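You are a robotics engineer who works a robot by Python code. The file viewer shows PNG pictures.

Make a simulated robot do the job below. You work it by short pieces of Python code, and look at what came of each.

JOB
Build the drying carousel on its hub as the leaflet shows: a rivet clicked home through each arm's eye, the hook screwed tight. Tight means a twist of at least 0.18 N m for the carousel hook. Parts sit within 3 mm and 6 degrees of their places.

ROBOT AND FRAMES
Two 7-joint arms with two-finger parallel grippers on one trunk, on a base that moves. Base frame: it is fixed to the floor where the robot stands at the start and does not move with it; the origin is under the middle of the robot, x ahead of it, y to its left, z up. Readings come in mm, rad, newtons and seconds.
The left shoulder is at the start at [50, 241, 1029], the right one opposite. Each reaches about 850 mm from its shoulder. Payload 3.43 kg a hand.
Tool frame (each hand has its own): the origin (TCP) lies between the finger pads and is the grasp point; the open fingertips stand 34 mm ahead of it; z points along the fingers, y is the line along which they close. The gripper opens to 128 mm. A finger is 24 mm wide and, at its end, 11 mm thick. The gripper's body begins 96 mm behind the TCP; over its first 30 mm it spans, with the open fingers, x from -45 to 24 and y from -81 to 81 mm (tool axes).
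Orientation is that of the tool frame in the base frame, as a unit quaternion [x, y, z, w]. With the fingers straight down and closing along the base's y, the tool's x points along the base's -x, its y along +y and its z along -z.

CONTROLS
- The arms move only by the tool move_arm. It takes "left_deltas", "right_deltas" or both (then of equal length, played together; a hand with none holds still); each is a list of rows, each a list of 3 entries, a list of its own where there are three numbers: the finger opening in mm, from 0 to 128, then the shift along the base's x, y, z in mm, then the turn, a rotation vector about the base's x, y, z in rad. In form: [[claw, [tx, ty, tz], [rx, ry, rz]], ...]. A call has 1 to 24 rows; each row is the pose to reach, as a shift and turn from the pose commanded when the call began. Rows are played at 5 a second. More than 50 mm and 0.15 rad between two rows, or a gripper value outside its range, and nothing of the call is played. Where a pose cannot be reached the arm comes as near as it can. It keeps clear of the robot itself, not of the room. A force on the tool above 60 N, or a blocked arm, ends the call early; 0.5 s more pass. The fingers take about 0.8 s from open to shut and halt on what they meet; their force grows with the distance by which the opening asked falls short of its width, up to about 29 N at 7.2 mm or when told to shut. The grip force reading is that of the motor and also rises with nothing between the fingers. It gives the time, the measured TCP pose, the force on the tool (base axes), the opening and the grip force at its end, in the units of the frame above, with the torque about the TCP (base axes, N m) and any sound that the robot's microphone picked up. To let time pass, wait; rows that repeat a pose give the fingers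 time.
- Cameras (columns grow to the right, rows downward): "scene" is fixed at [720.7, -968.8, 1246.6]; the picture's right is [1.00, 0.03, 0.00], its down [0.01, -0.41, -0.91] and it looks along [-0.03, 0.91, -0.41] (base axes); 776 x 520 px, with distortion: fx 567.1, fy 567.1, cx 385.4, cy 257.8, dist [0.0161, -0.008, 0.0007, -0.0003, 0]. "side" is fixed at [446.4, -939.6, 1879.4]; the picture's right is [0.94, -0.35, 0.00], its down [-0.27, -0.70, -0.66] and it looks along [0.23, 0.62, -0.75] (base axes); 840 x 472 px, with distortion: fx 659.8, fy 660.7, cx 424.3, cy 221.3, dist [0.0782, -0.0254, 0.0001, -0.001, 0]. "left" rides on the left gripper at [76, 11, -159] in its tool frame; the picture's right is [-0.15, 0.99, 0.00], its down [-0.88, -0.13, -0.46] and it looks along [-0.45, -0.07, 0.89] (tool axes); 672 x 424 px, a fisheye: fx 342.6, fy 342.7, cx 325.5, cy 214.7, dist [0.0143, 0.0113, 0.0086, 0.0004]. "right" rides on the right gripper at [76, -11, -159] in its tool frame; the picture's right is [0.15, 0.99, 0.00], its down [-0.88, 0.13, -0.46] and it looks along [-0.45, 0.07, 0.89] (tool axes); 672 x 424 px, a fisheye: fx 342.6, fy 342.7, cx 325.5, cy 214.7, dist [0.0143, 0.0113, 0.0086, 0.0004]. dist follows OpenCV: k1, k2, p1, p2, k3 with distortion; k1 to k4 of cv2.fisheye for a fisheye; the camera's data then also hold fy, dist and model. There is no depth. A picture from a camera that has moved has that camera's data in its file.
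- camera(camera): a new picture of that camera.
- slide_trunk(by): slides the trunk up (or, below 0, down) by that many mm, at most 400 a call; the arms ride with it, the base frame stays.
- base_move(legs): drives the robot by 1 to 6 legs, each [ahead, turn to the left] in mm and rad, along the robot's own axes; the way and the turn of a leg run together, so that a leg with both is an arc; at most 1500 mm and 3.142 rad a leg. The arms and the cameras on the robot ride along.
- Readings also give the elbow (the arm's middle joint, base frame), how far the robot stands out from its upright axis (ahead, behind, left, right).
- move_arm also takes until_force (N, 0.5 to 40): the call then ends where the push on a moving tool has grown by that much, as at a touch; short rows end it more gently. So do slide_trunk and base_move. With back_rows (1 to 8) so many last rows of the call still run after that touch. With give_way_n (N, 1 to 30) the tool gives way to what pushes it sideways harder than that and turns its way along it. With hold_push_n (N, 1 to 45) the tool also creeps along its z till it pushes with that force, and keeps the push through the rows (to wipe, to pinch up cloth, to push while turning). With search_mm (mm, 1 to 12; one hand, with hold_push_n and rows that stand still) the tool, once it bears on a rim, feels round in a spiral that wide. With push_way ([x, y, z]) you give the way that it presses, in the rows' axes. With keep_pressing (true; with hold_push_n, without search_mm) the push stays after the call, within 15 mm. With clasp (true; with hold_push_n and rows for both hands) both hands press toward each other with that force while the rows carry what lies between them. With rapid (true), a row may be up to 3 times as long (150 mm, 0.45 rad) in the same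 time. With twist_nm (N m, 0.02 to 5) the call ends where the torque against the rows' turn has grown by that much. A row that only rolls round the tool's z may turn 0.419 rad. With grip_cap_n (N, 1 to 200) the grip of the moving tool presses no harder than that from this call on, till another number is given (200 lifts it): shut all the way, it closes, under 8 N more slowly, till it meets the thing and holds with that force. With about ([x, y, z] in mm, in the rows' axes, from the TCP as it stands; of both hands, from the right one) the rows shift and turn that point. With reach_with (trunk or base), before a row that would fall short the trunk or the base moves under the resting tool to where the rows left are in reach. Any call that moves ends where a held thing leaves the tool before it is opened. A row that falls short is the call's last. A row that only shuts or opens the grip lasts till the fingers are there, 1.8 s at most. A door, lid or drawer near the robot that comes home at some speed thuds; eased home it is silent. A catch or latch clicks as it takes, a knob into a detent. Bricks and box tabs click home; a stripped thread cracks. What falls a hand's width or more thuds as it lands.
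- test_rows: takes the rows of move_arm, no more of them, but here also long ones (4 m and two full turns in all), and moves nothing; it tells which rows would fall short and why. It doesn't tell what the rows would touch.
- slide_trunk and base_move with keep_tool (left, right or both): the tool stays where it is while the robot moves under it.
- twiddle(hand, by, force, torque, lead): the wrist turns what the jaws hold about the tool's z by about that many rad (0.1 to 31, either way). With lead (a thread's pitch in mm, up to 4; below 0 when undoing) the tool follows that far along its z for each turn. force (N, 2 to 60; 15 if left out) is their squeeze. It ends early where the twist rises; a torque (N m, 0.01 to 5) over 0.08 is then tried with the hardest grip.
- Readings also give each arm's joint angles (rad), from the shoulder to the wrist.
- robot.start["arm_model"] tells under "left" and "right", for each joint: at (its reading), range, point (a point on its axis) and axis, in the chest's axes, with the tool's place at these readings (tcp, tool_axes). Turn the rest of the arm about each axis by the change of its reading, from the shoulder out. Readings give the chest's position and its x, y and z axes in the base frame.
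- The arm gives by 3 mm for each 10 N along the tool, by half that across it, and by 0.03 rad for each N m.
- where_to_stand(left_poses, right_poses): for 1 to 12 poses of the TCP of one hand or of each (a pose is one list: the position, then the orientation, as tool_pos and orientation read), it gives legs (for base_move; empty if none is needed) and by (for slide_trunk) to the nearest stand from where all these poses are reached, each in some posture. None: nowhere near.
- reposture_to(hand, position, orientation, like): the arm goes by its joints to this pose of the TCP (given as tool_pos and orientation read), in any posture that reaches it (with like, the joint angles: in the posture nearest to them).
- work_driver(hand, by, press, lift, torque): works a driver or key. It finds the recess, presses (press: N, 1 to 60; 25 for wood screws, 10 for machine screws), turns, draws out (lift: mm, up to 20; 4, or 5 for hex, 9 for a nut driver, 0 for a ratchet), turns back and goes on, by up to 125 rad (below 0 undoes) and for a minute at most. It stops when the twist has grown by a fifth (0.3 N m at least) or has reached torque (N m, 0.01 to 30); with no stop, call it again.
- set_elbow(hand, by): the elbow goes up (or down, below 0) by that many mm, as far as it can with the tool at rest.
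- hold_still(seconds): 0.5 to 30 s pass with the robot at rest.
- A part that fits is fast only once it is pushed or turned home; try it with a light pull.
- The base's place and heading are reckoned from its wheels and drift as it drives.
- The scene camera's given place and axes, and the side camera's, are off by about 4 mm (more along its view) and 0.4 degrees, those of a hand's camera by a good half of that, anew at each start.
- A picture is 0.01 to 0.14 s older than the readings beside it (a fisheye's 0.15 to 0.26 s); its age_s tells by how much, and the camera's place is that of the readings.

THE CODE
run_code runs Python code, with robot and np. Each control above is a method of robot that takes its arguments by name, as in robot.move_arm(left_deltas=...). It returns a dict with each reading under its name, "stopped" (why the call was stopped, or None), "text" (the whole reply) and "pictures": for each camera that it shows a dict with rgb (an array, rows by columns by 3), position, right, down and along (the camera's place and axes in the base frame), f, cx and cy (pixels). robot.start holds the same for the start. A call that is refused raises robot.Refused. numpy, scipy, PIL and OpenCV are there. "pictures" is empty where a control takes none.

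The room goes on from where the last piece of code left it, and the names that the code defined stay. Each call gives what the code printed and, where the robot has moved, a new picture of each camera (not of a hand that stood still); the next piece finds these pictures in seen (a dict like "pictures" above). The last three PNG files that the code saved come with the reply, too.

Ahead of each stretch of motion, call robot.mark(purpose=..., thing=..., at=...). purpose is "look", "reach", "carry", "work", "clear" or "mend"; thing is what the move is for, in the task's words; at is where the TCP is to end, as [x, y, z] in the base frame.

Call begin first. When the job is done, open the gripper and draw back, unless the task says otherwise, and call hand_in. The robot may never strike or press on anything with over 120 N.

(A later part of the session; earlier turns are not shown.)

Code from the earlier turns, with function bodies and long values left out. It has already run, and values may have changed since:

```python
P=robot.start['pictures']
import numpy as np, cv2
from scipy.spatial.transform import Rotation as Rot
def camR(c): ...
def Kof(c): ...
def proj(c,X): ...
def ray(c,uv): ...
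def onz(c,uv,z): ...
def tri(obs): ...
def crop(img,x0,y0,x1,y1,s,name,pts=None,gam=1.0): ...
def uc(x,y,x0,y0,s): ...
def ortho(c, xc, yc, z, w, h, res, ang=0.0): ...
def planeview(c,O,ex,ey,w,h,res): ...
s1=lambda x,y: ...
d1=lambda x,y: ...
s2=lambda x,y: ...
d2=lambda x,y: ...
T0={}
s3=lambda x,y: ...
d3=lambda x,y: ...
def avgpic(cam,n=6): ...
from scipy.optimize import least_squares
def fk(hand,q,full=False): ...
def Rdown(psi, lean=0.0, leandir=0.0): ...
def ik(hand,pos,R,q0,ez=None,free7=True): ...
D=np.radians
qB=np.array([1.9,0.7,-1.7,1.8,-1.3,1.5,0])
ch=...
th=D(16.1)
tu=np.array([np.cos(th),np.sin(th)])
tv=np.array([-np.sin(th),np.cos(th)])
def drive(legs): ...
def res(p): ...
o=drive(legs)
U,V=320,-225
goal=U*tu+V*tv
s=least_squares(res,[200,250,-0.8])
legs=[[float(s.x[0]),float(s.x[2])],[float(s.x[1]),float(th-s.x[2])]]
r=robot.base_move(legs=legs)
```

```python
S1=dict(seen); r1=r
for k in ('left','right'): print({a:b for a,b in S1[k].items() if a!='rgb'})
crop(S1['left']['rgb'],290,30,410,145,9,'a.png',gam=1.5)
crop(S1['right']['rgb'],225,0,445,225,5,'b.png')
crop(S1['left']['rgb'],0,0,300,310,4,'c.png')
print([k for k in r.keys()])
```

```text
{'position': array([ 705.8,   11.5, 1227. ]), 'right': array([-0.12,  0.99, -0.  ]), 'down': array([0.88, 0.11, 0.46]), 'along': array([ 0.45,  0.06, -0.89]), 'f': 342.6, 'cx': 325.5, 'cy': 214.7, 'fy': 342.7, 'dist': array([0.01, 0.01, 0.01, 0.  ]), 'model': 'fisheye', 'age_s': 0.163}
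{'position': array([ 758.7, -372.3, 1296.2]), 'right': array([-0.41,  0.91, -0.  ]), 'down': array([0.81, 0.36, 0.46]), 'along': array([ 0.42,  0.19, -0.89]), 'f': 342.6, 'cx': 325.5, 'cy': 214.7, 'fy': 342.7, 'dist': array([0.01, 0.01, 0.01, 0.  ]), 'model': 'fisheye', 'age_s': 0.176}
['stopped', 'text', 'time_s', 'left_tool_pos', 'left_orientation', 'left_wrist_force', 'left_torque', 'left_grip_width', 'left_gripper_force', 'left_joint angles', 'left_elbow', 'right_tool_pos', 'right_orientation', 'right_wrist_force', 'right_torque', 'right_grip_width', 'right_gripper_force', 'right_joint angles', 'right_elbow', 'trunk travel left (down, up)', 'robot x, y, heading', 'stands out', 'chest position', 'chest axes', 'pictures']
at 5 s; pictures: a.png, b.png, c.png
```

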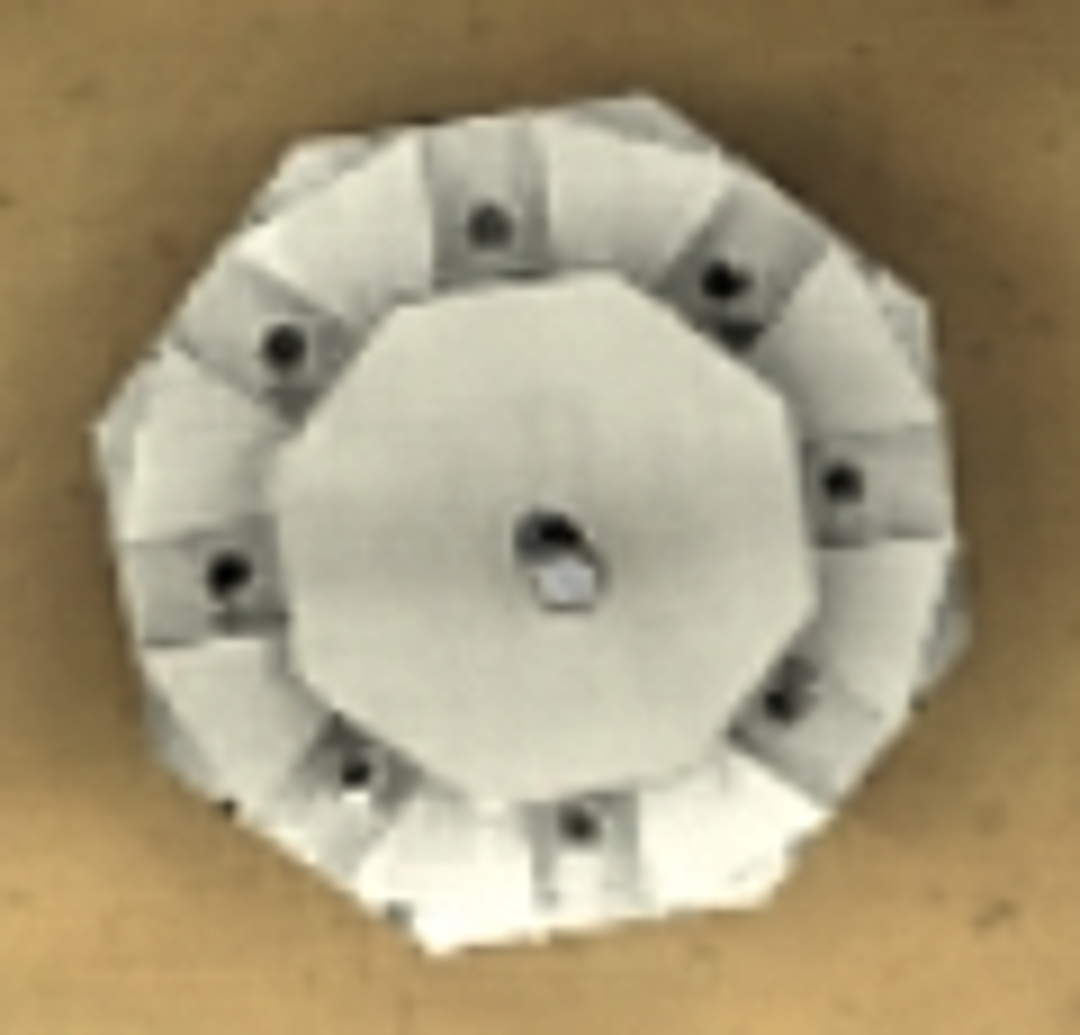

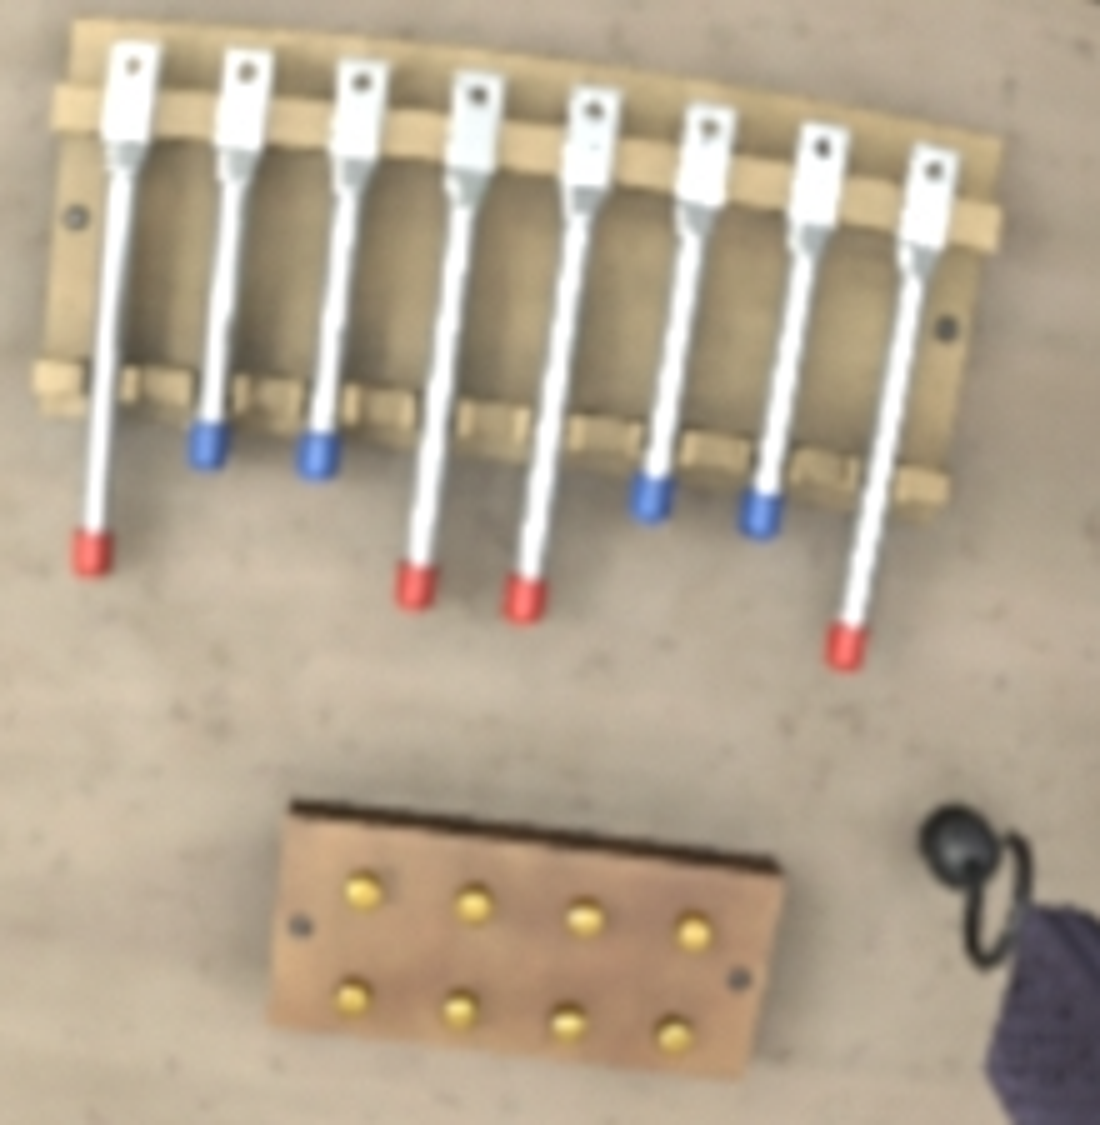

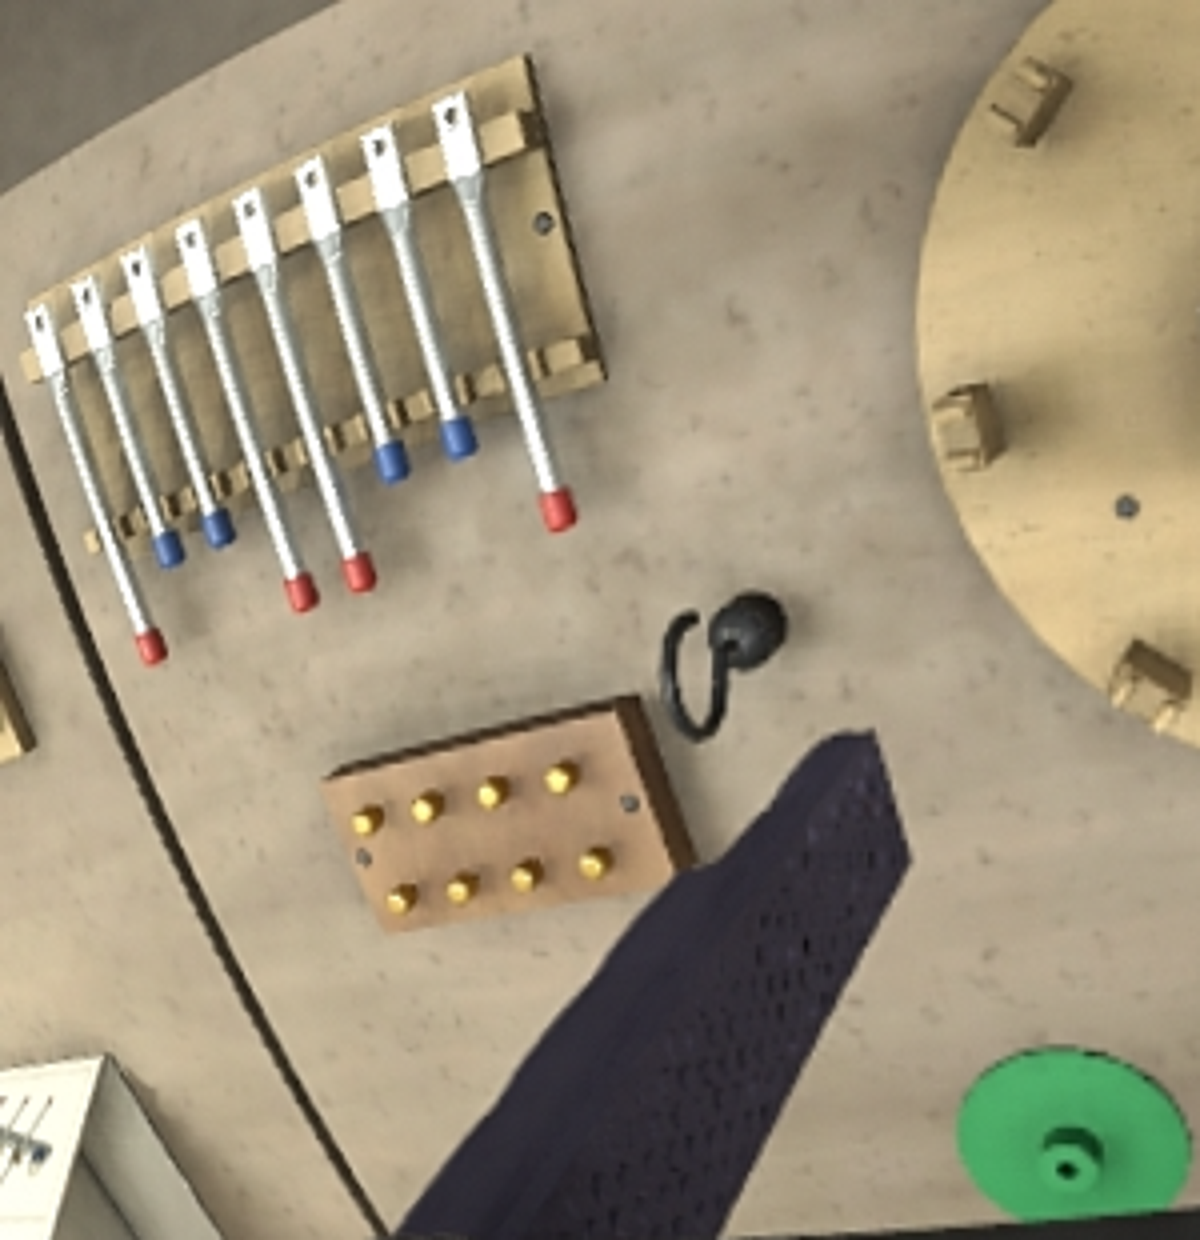

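```python
print(r['right_orientation'],r['right_tool_pos'],type(r['right_tool_pos']))
L1,R1=S1['left'],S1['right']
l_=lambda x,y:uc(x,y,0,0,4); r_=lambda x,y:uc(x,y,225,0,5)
pl={}
for i,(a,b) in enumerate(zip([(451,117),(379,149),(312,179),(250,209),(191,240),(137,269),(87,297),(40,324)],[(934,170),(822,148),(708,128),(594,110),(478,94),(362,82),(247,72),(133,65)])): pl['eye%d'%i]=(l_(*a),r_(*b))
for i,(a,b) in enumerate(zip([(558,509),(457,438),(392,461),(358,572),(301,592),(217,527),(168,549),(150,647)],[(846,647),(761,514),(651,498),(524,599),(415,586),(318,455),(208,445),(92,553)])): pl['cap%d'%i]=(l_(*a),r_(*b))
for i,(a,b) in enumerate(zip([(561,778),(492,793),(427,808),(367,822),(596,863),(526,877),(461,888),(401,899)],[(694,932),(585,918),(474,903),(363,890),(674,1035),(568,1023),(461,1010),(352,997)])): pl['riv%d'%i]=(l_(*a),r_(*b))
pl['rscr0']=(l_(629,803),r_(739,978)); pl['rscr1']=(l_(364,858),r_(301,926)); pl['ascr0']=(l_(543,224),r_(947,329))
T1={}
for k,(a,b) in pl.items():
    X,e=tri([(L1,a),(R1,b)]); T1[k]=X; print(k,X,e, X-T0[k] if k in T0 else '')
crop(S1['right']['rgb'],460,65,620,245,6,'a.png',gam=1.3)
hh=[(488,227),(722,281),(842,482),(781,702),(580,826),(354,770),(229,574),(284,347)]
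for z in (822,):
    H=np.array([onz(L1,uc(*h,290,30,9),z) for h in hh]); c=H.mean(0); print(c,np.linalg.norm(H-c,axis=1),np.degrees(np.arctan2(*(H-c)[:,1::-1].T)))
```

```text
[-0.135, 0.991, 0.0, 0.0] [828.4, -340.6, 1137.9] <class 'list'>
eye0 [ 683.04 -274.98  800.5 ] [array([-0.11, -0.72]), array([-0.25,  0.64])] [ 1.31  3.67 -0.75]
eye1 [ 692.22 -305.96  799.67] [array([-0.11, -0.67]), array([-0.23,  0.62])] [ 1.35  3.71 -2.03]
eye2 [ 701.1  -336.91  798.88] [array([-0.09, -0.48]), array([-0.16,  0.46])] [ 1.17  3.14 -2.51]
eye3 [ 710.01 -367.49  798.44] [array([-0.09, -0.47]), array([-0.15,  0.47])] [ 0.91  2.88 -2.75]
eye4 [ 719.26 -398.39  798.56] [array([-0.13, -0.64]), array([-0.2 ,  0.66])] [ 1.34  3.39 -3.51]
eye5 [ 728.5  -429.2   798.19] [array([-0.13, -0.6 ]), array([-0.19,  0.64])] [ 1.53  3.36 -3.98]
eye6 [ 737.68 -460.12  797.65] [array([-0.14, -0.63]), array([-0.19,  0.7 ])] [ 1.78  3.35 -4.71]
eye7 [ 746.97 -491.26  797.21] [array([-0.14, -0.61]), array([-0.18,  0.69])] [ 2.1   3.13 -5.51]
cap0 [ 819.62 -234.3   799.26] [array([-0.01, -0.06]), array([-0.01,  0.05])] [ 0.61  5.55 -2.79]
cap1 [ 795.03 -275.3   799.48] [array([-0.03, -0.2 ]), array([-0.06,  0.19])] [ 0.3   4.82 -2.57]
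cap2 [ 804.36 -306.1   798.17] [array([-0.  , -0.04]), array([-0.01,  0.04])] [ 0.82  4.91 -3.92]
cap3 [ 847.  -327.1  798.5] [array([-0.01, -0.07]), array([-0.02,  0.07])] [ 0.9   4.4  -3.62]
cap4 [ 856.34 -357.78  798.08] [array([-0.01, -0.07]), array([-0.02,  0.08])] [ 1.28  5.13 -4.44]
cap5 [ 831.42 -398.76  798.07] [array([-0.  , -0.01]), array([-0.  ,  0.01])] [ 0.7   4.12 -4.25]
cap6 [ 841.07 -429.51  797.41] [array([-0.02, -0.15]), array([-0.04,  0.16])] [ 1.72  4.46 -5.73]
cap7 [ 883.87 -450.23  797.79] [array([-0.02, -0.15]), array([-0.04,  0.17])] [ 2.32  4.91 -5.87]
riv0 [ 918.57 -237.44  807.89] [array([-0.01, -0.12]), array([-0.02,  0.12])] [ 1.23  4.1  -0.35]
riv1 [ 928.46 -270.04  807.17] [array([-0.01, -0.11]), array([-0.02,  0.11])] [ 1.73  4.99 -1.82]
riv2 [ 938.34 -303.03  806.52] [array([-0.03, -0.29]), array([-0.06,  0.29])] [ 2.16  4.98 -2.65]
riv3 [ 948.39 -335.81  805.86] [array([-0.03, -0.29]), array([-0.06,  0.29])] [ 3.11  5.78 -4.35]
riv4 [ 953.18 -227.11  806.94] [array([-0.01, -0.11]), array([-0.02,  0.1 ])] [ 1.92  5.74 -2.61]
riv5 [ 963.05 -259.8   807.37] [array([-0.02, -0.17]), array([-0.03,  0.16])] [ 2.4   6.16 -2.35]
riv6 [ 972.52 -292.51  807.17] [array([-0.01, -0.05]), array([-0.01,  0.05])] [ 2.59  6.57 -3.01]
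riv7 [ 982.69 -325.59  806.11] [array([-0.  , -0.01]), array([-0.  ,  0.01])] [ 3.    5.97 -3.91]
rscr0 [ 930.29 -214.36  798.36] [array([-0.04, -0.36]), array([-0.07,  0.33])] [ 1.25  5.83 -3.45]
rscr1 [ 970.86 -348.63  797.03] [array([-0.02, -0.23]), array([-0.04,  0.24])] [ 3.56  6.64 -5.95]
ascr0 [ 721.21 -247.    784.12] [array([-0.08, -0.62]), array([-0.19,  0.54])] 
[744.55  43.68 822.  ] [39.58 40.17 40.26 39.84 40.63 40.25 40.19 39.94] [-163.27  151.68  107.01   62.33   16.33  -28.54  -73.66 -118.59]
at 5 s; pictures: a.png
```

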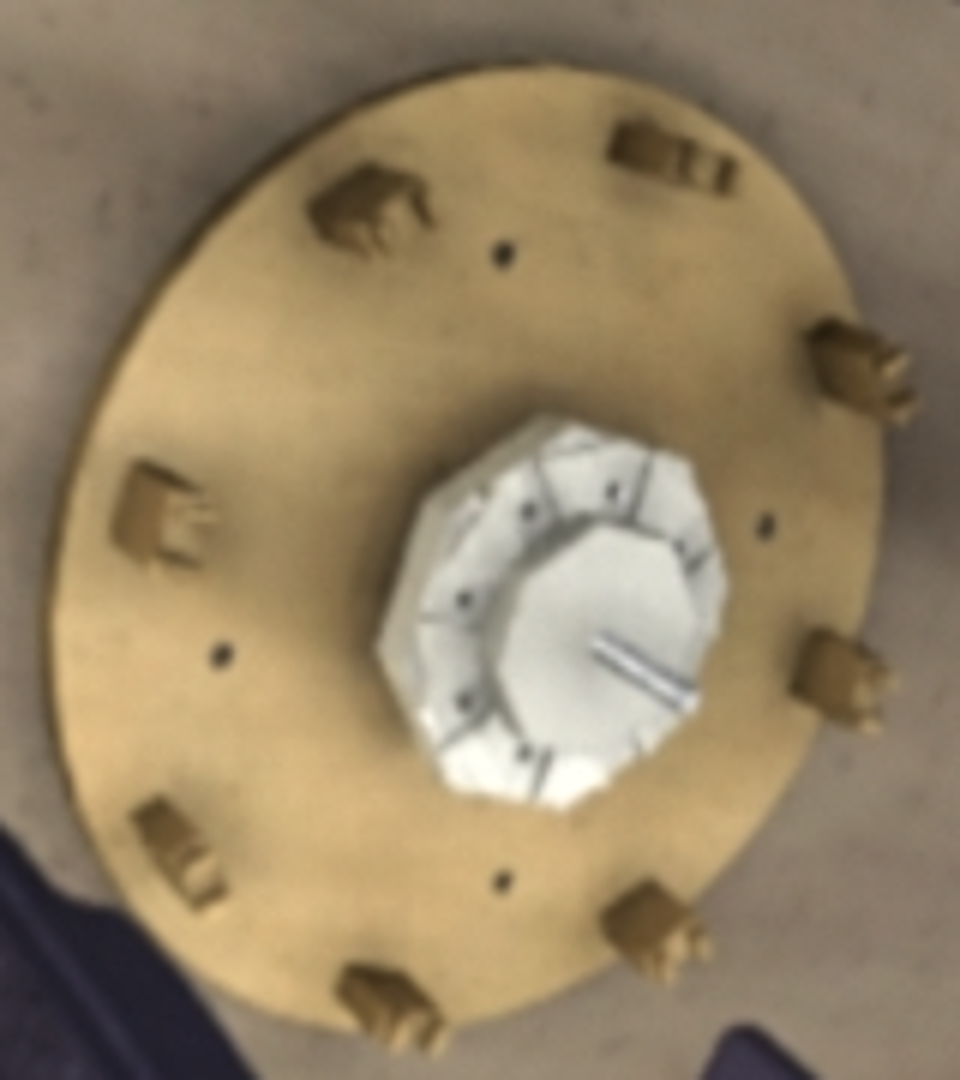

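```python
for k in ('left','right','right'):
    a=robot.camera(camera=k); print(a['text']); print({x:(np.array(b).tolist() if x!='model' else b) for x,b in a['pictures'][k].items() if x in('position','right','down','along')})
print({x:(np.array(b).tolist() if x!='model' else b) for x,b in S1['right'].items() if x in('position','right','down','along')})
print({x:(np.array(b).tolist() if x!='model' else b) for x,b in S1['left'].items() if x in('position','right','down','along')})
print(a.keys())
```

```text
taken
{'position': [705.8, 11.5, 1227.0], 'right': [-0.1227, 0.9924, -0.0005], 'down': [0.883, 0.1094, 0.4563], 'along': [0.4529, 0.0556, -0.8898]}
taken
{'position': [758.7, -372.3, 1296.2], 'right': [-0.4063, 0.9137, -0.0002], 'down': [0.8128, 0.3616, 0.4567], 'along': [0.4174, 0.1854, -0.8896]}
taken
{'position': [758.7, -372.3, 1296.2], 'right': [-0.4063, 0.9137, -0.0002], 'down': [0.8128, 0.3616, 0.4567], 'along': [0.4174, 0.1854, -0.8896]}
{'position': [758.7, -372.3, 1296.2], 'right': [-0.4063, 0.9137, -0.0002], 'down': [0.8128, 0.3616, 0.4567], 'along': [0.4174, 0.1854, -0.8896]}
{'position': [705.8, 11.5, 1227.0], 'right': [-0.1227, 0.9924, -0.0005], 'down': [0.883, 0.1094, 0.4563], 'along': [0.4529, 0.0556, -0.8898]}
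dict_keys(['stopped', 'text', 'taken', 'pictures'])
at 5 s; pictures: none, as the robot has not moved
```

```python
lib3=r'''
D=np.radians
def quatR(q): return Rot.from_quat(np.array(q,float)/np.linalg.norm(q)).as_matrix()
def meas(r,h): return np.array(r[h+'_tool_pos'],float),quatR(r[h+'_orientation'])
def yaw(R): return np.arctan2(R[1,0],R[0,0])
def Rz(a): return Rot.from_rotvec([0,0,a]).as_matrix()
def hv(a): return np.array([np.cos(a),np.sin(a),0.])
Z=np.array([0,0,1.])
def row(c0,g,p,R):
    return [float(np.clip(g,0,128)),[float(x) for x in np.asarray(p)-c0[0]],[float(x) for x in Rot.from_matrix(R@c0[1].T).as_rotvec()]]
def brief(r,h='right'):
    p,R=meas(r,h)
    print('t',r['time_s'],h,'pos',p,'yaw %.2f'%np.degrees(yaw(R)),'z',np.round(R[:,2],3).tolist(),'F',r[h+'_wrist_force'],'T',r[h+'_torque'],'w',r[h+'_grip_width'],'gf',r[h+'_gripper_force'],'q',r[h+'_joint angles'],'chest',r['chest position'],'stopped',r['stopped'])
    known=('time_s','left_','right_','trunk travel','robot x','stands out','chest ')
    for l in r['text'].split('\n'):
        if not l.startswith(known): print('   >>',l)
'''
open('lib3.py','w').write(lib3); exec(lib3)
TH=D(16.5)
c0=meas(r1,'right')
g0=T1['eye0']+58*hv(TH)
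hub=np.array([744.5,43.7,822.])
rows=[row(c0,24,[g0[0],g0[1],900],Rdown(TH+np.pi)),row(c0,24,[g0[0],g0[1],826],Rdown(TH+np.pi)),row(c0,24,[g0[0],g0[1],900],Rdown(TH+np.pi)),row(c0,24,[*(hub+98*hv(TH))[:2],900],Rdown(TH+np.pi))]
t=robot.test_rows(right_deltas=rows); print(t['text'])
# nominal mount
for h in ('right','left'):
    c=P[h]; p,R=meas(robot.start,h); print(h,R.T@(c['position']-p),np.round(camR(c)@R,4).tolist())
    c=S1[h]; p,R=meas(r1,h); print(h,R.T@(c['position']-p),np.round(camR(c)@R,4).tolist())
```

```text
right hand would fall short: row 4 (row 4: joint 1, 2 at its end (1 is at the shoulder); short by 207.0 mm and 0.0 rad; the last pose is in reach with the trunk moved by 100.0 mm; with reach_with the robot looks for a place from which the rows are in reach)
right [  76.02  -10.4  -158.75] [[0.1472, 0.9891, -0.0016], [-0.88, 0.1302, -0.4568], [-0.4516, 0.0686, 0.8896]]
right [  75.64  -11.9  -158.3 ] [[0.1471, 0.9891, 0.0002], [-0.8799, 0.131, -0.4567], [-0.4518, 0.067, 0.8896]]
left [  74.9    9.1 -158.9] [[-0.1472, 0.9891, 0.0013], [-0.8806, -0.1305, -0.4556], [-0.4504, -0.0683, 0.8902]]
left [  77.38   11.   -159.8 ] [[-0.1472, 0.9891, 0.0005], [-0.8802, -0.1308, -0.4563], [-0.4513, -0.0676, 0.8898]]
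at 5 s; pictures: scene, side
```

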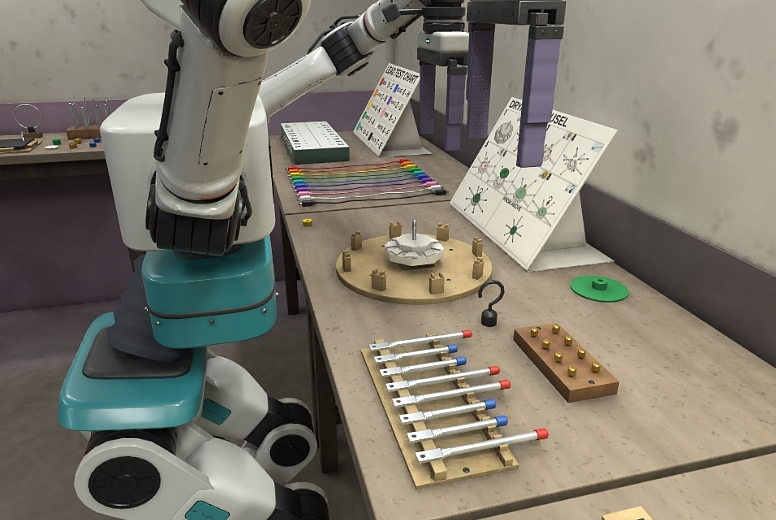

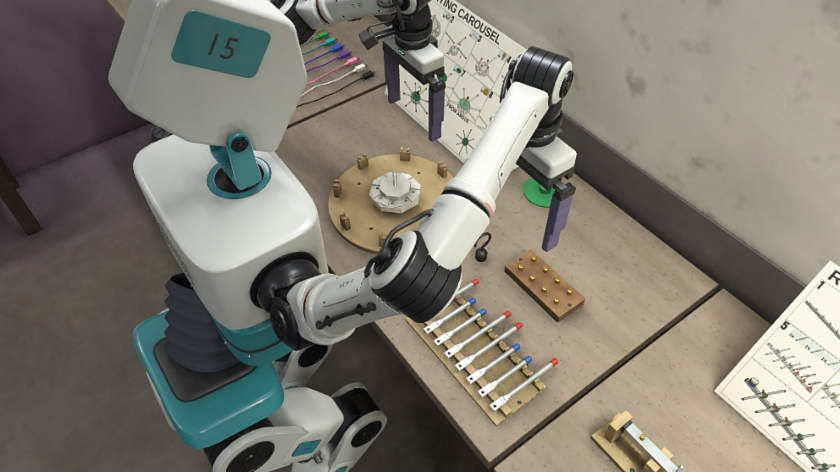

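```python
lib4=r'''
from scipy.interpolate import CubicSpline, PchipInterpolator
def smooth_path(way,step=46.,rstep=0.14,ease=True,gr=None,nmin=2):
    """way: list of [x,y,z,psi] ; returns list of (t,pos,psi) on a rounded path, each step within limits"""
    W=np.array(way,float)
    seg=np.maximum(np.linalg.norm(np.diff(W[:,:3],axis=0),axis=1)/step,np.abs(np.diff(W[:,3]))/rstep)+1e-6
    s=np.r_[0,np.cumsum(seg)]
    f=PchipInterpolator(s,W) if len(W)>2 else (lambda t: W[0]+np.outer(np.atleast_1d(t)/s[-1],W[1]-W[0]))
    tt=np.linspace(0,s[-1],600); Q=f(tt)
    c=np.r_[0,np.cumsum(np.maximum(np.linalg.norm(np.diff(Q[:,:3],axis=0),axis=1)/step,np.abs(np.diff(Q[:,3]))/rstep))]
    L=c[-1]
    n=max(nmin,int(np.ceil(L+(1.0 if ease else 0))))
    w=np.ones(n)
    if ease and n>2: w[0]=0.55; w[-1]=0.45
    u=np.cumsum(w)/w.sum()*L
    t=np.interp(u,c,tt); Q=f(t)
    return [(float(a/L) if L>0 else 1.,q[:3],q[3]) for a,q in zip(u,Q)]
'''
open('lib4.py','w').write(lib4); exec(lib4)
# candidate park pose for the left hand: is the hub in its picture?
Mc={'right':(np.array([76,-11,-159.]),np.array([[0.1472,0.9891,0],[-0.8803,0.131,-0.456],[-0.451,0.0671,0.89]])),'left':(np.array([76,11,-159.]),np.array([[-0.1472,0.9891,0],[-0.8803,-0.131,-0.456],[-0.451,-0.0671,0.89]]))}
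def fakecam(h,p,R):
    c=dict(S1[h]); A=Mc[h][1]@R.T; c.update(position=p+R@Mc[h][0],right=A[0],down=A[1],along=A[2]); return c
for pp,ps in [((610,300,940),TH+np.pi),((610,300,940),D(175)),((640,290,940),D(175)),((600,280,940),D(170))]:
    c=fakecam('left',np.array(pp,float),Rdown(ps)); print(pp,proj(c,hub),proj(c,[501,274,790]),np.linalg.norm(c['position']-hub))
robot.mark(purpose="reach",thing="long arm (trunk height for the work)",at=[828.4,-340.6,1137.9])
r=robot.slide_trunk(by=100,keep_tool='both'); brief(r); brief(r,'left')
```

```text
(610, 300, 940) [ 84.91 240.05] [313.52  12.79] 425.66453555448396
(610, 300, 940) [145.65 306.92] [267.1   27.36] 442.1840935100715
(640, 290, 940) [140.   286.82] [269.61  -7.81] 422.4855121275546
(600, 280, 940) [178.75 322.39] [282.88  35.52] 437.9256527098361
t 7.6 right pos [ 828.8 -340.1 1137.4] yaw -164.49 z [0.0, 0.0, -1.0] F [0.5, 0.0, 0.1] T [0.0, 0.03, 0.02] w 128.0 gf 0.1 q [-0.248, 2.318, 0.579, 1.733, -0.82, 1.646, -2.632] chest [368.0, -127.5, 1128.4] stopped None
t 7.6 left pos [ 783.1   22.4 1067.6] yaw -164.49 z [0.0, 0.0, -1.0] F [0.3, 0.4, 0.5] T [0.01, -0.03, 0.0] w 128.0 gf 0.1 q [1.859, 0.269, -1.391, 1.497, -1.304, 1.838, -1.852] chest [368.0, -127.5, 1128.4] stopped None
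at 8 s; pictures: scene, side
```

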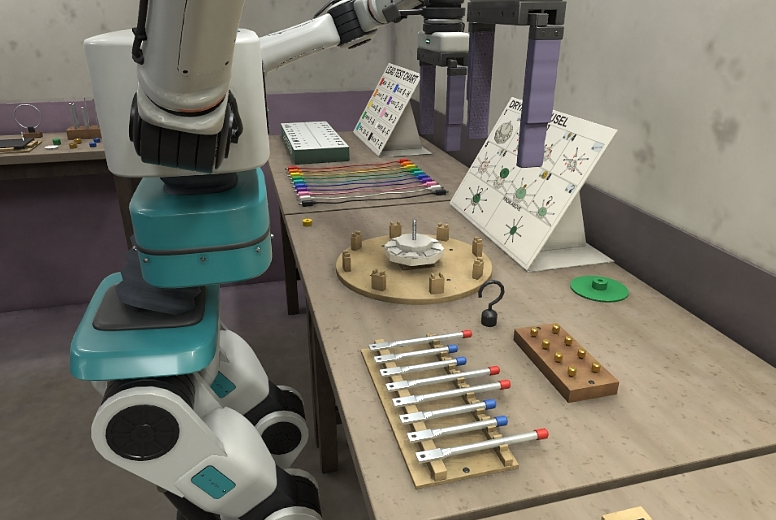

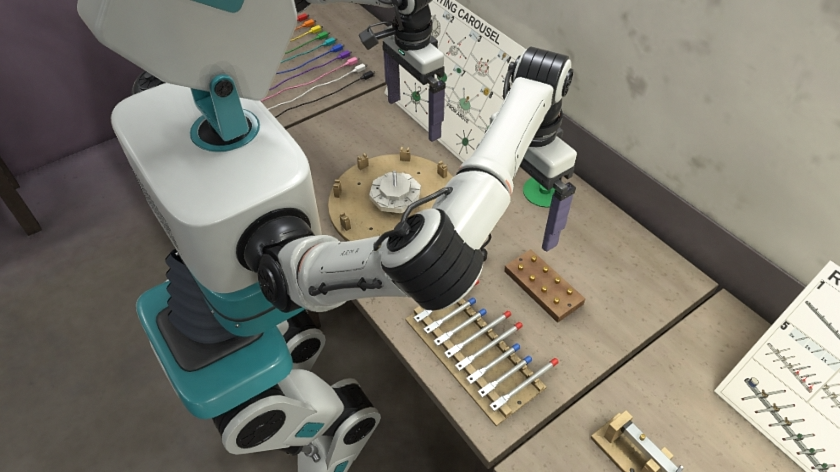

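```python
last=r
cR=meas(r,'right'); cL=meas(r,'left')
rows=[row(cR,24,[g0[0],g0[1],900],Rdown(TH+np.pi)),row(cR,24,[g0[0],g0[1],826],Rdown(TH+np.pi)),row(cR,24,[g0[0],g0[1],900],Rdown(TH+np.pi)),row(cR,24,[*(hub+98*hv(TH-np.pi/2))[:2],900],Rdown(TH+np.pi/2))]
t=robot.test_rows(right_deltas=rows); print(t['text'])
rows[-1]=row(cR,24,[*(hub+98*hv(TH))[:2],900],Rdown(TH+np.pi))
t=robot.test_rows(right_deltas=rows); print(t['text'])
t=robot.test_rows(left_deltas=[row(cL,40,[600,330,930],Rdown(TH+np.pi))]); print(t['text'])
CA=np.array(r['chest axes']); CP=np.array(r['chest position'])
def toch(p,R): return CA@(np.asarray(p,float)-CP),CA@R
qn=np.array(r['right_joint angles'])
qt,e,el=ik('right',*toch([g0[0],g0[1],920],Rdown(TH+np.pi)),np.array([1.0,1,-1,2.3,-1.7,1.8,-1.9]),ez=-70); print(qt,e,el)
for s in np.linspace(0,1,9):
    p,R,pts=fk('right',qn+(qt-qn)*s,True); print((CA.T@p+CP).round(),(CA.T@R)[:,2],(CA.T@pts[3]+CP).round())
c=fakecam('left',np.array([600,330,930.]),Rdown(TH+np.pi)); print(proj(c,hub),proj(c,[501,274,790]))
```

```text
right hand would fall short: row 4 (row 4: joint 1, 2 at its end (1 is at the shoulder); short by 92.0 mm and 0.663 rad; the last pose is in reach with the trunk moved by -150.0 mm; with reach_with the robot looks for a place from which the rows are in reach)
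right hand would fall short: row 4 (row 4: joint 1, 2 at its end (1 is at the shoulder); short by 222.0 mm and 0.0 rad; no clear posture reaches the last pose from here; it does with the base 200.0 mm ahead and 0.0 to the left; it does with the tool turned by [0.122, 0.227, 0.0] rad about the base axes; with reach_with the robot looks for a place from which the rows are in reach)
every row is in reach
[ 1.12  0.99 -0.96  2.34 -1.59  1.9  -1.88] 8.549918386955034e-05 [ 220.93 -490.88  -70.03]
[ 829. -341. 1136.] [-0.  0. -1.] [ 607. -540. 1336.]
[ 817. -405. 1111.] [-0.01  0.02 -1.  ] [ 579. -584. 1303.]
[ 800. -442. 1071.] [-0.05  0.05 -1.  ] [ 563. -616. 1258.]
[ 784. -450. 1026.] [-0.09  0.09 -0.99] [ 560. -636. 1207.]
[ 772. -432.  983.] [-0.14  0.12 -0.98] [ 571. -642. 1156.]
[ 763. -397.  950.] [-0.16  0.12 -0.98] [ 596. -634. 1112.]
[ 756. -351.  929.] [-0.16  0.1  -0.98] [ 631. -614. 1078.]
[ 748. -303.  920.] [-0.1   0.05 -0.99] [ 671. -582. 1060.]
[ 739. -259.  920.] [ 0. -0. -1.] [ 712. -542. 1058.]
[ 62.45 247.93] [275.74  19.23]
at 8 s; pictures: scene, side
```

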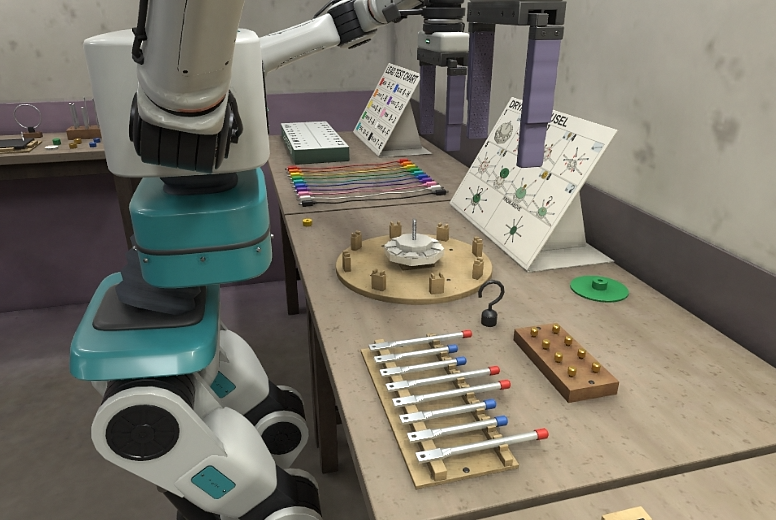

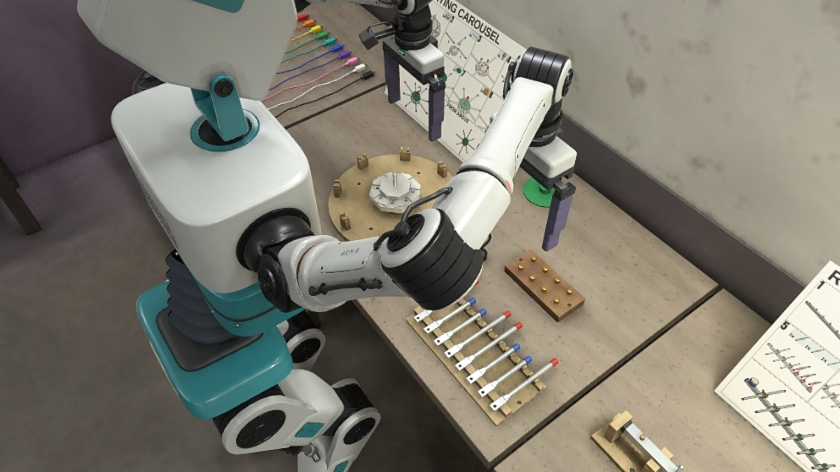

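```python
lib5=r'''
LOG=[]
CMD={}
def play(h,pts,g0=None,g1=None,gs=None,tail=0,show=True,**kw):
    """pts: list of (t,pos,psi or R). rows are taken relative to the commanded pose kept in CMD"""
    global last
    rows=[]
    for i,(t,p,a) in enumerate(pts):
        R=Rdown(a) if np.ndim(a)==0 else a
        g=gs[i] if gs is not None else (g0 if g1 is None else g0+(g1-g0)*min(1,t*1.4))
        rows.append(row(CMD[h],g,p,R))
    rows+= [rows[-1]]*tail
    r=robot.move_arm(**{h+'_deltas':rows},**kw)
    last=r
    if r['stopped'] is None and not any(k in kw for k in ('hold_push_n','give_way_n')): CMD[h]=(np.array(pts[-1][1],float),R)
    else: CMD[h]=meas(r,h)
    if show: brief(r,h)
    return r
def snap(h,tag=None):
    c=robot.camera(camera=h)['pictures'][h]; c['tag']=tag; c['hand']=h; LOG.append(c); return c
def toolof(c):
    m,A=Mc[c['hand']]; U_,S_,V_=np.linalg.svd(A); A=U_@V_
    R=camR(c).T@A
    return np.asarray(c['position'])-R@m,R
'''
open('lib5.py','w').write(lib5); exec(lib5)
for h in ('left','right'):
    c=snap(h,'stand'); CMD[h]=toolof(c); print(CMD[h][0],np.degrees(yaw(CMD[h][1])))
robot.mark(purpose="reach",thing="yellow ring (left hand off the hub, waits beside it)",at=[600,330,930])
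p,R=CMD['left']; y0=yaw(R)%(2*np.pi)
r=play('left',smooth_path([[*p,y0],[600,330,930,TH+np.pi]]),128,44)
robot.mark(purpose="reach",thing="long arm",at=[float(g0[0]),float(g0[1]),915])
Rg=Rdown(TH+np.pi)
r=robot.reposture_to(hand='right',position=[float(g0[0]),float(g0[1]),915.],orientation=Rot.from_matrix(Rg).as_quat().tolist(),like=qt.tolist()); brief(r); last=r
CMD['right']=(np.array([g0[0],g0[1],915.]),Rg)
```

```text
[ 781.69   21.58 1066.81] -164.36881115914383
[ 828.71 -341.22 1137.44] -164.59137007946282
t 10.1 left pos [598.8 328.  931.8] yaw -163.67 z [0.005, -0.003, -1.0] F [-0.5, -0.3, 0.0] T [-0.04, 0.02, 0.01] w 43.6 gf 0.0 q [1.639, 1.48, -1.508, 2.143, -1.492, 1.674, -2.461] chest [368.1, -127.6, 1128.5] stopped None
   >> left joints allow a turn about the tool's z of: [0.524, -5.411]
t 13.2 right pos [ 738.3 -258.5  914.7] yaw -163.56 z [0.005, -0.003, -1.0] F [-0.1, 0.0, 0.3] T [0.0, 0.0, 0.0] w 128.0 gf 0.1 q [1.094, 0.984, -0.955, 2.351, -1.616, 1.901, -1.88] chest [368.0, -126.4, 1130.8] stopped None
at 13 s; pictures: scene, right, left, side
```

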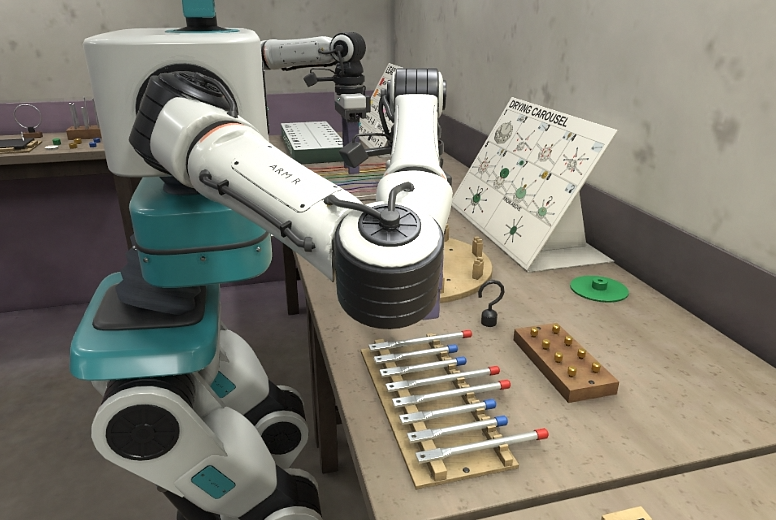

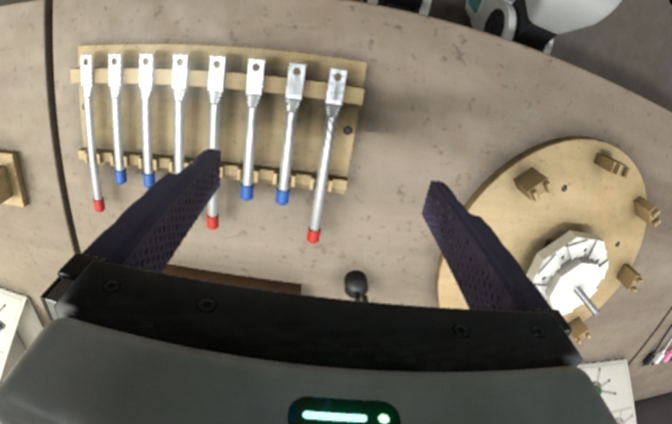

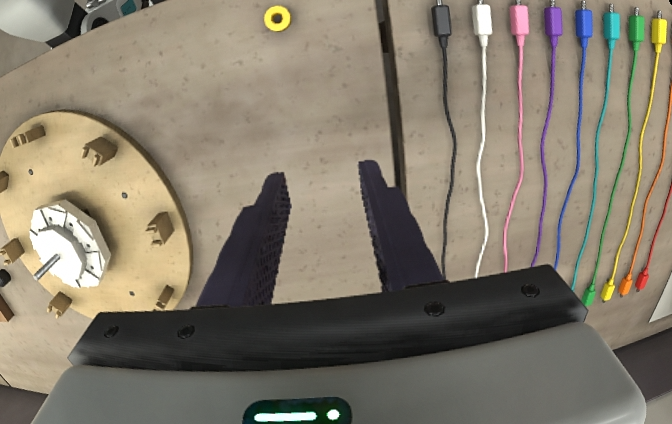

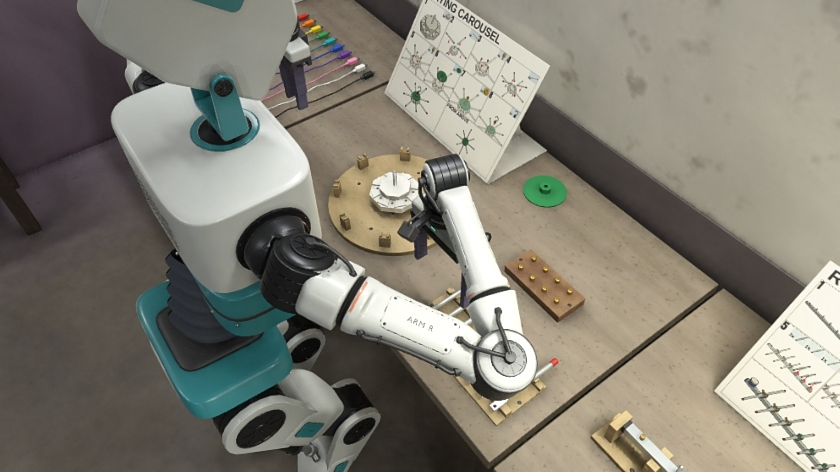

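```python
c=snap('right','over r0'); cl=snap('left','park')
tp,tR=toolof(c); print(tp,np.round(tR,4))
def toolpts(c,pts):
    p,R=toolof(c); return proj(c,np.array(pts,float)@R.T+p)
w=128
F=[[x,s*(w/2+t),z] for s in(-1,1) for x in (-12,12) for t,z in ((0,34),(11,34),(0,0),(0,-40))]
uv=toolpts(c,F)
crop(c['rgb'],140,135,240,265,9,'a.png',uv,gam=0.6); crop(c['rgb'],405,165,505,295,9,'b.png',uv,gam=0.6)
crop(c['rgb'],190,40,380,255,6,'c.png',proj(c,[T1[k] for k in T1]),gam=1.3)
```

```text
[ 737.98 -258.24  915.53] [[-0.96 -0.28  0.  ]
 [-0.28  0.96 -0.  ]
 [-0.   -0.   -1.  ]]
at 13 s; pictures: a.png, b.png, c.png
```

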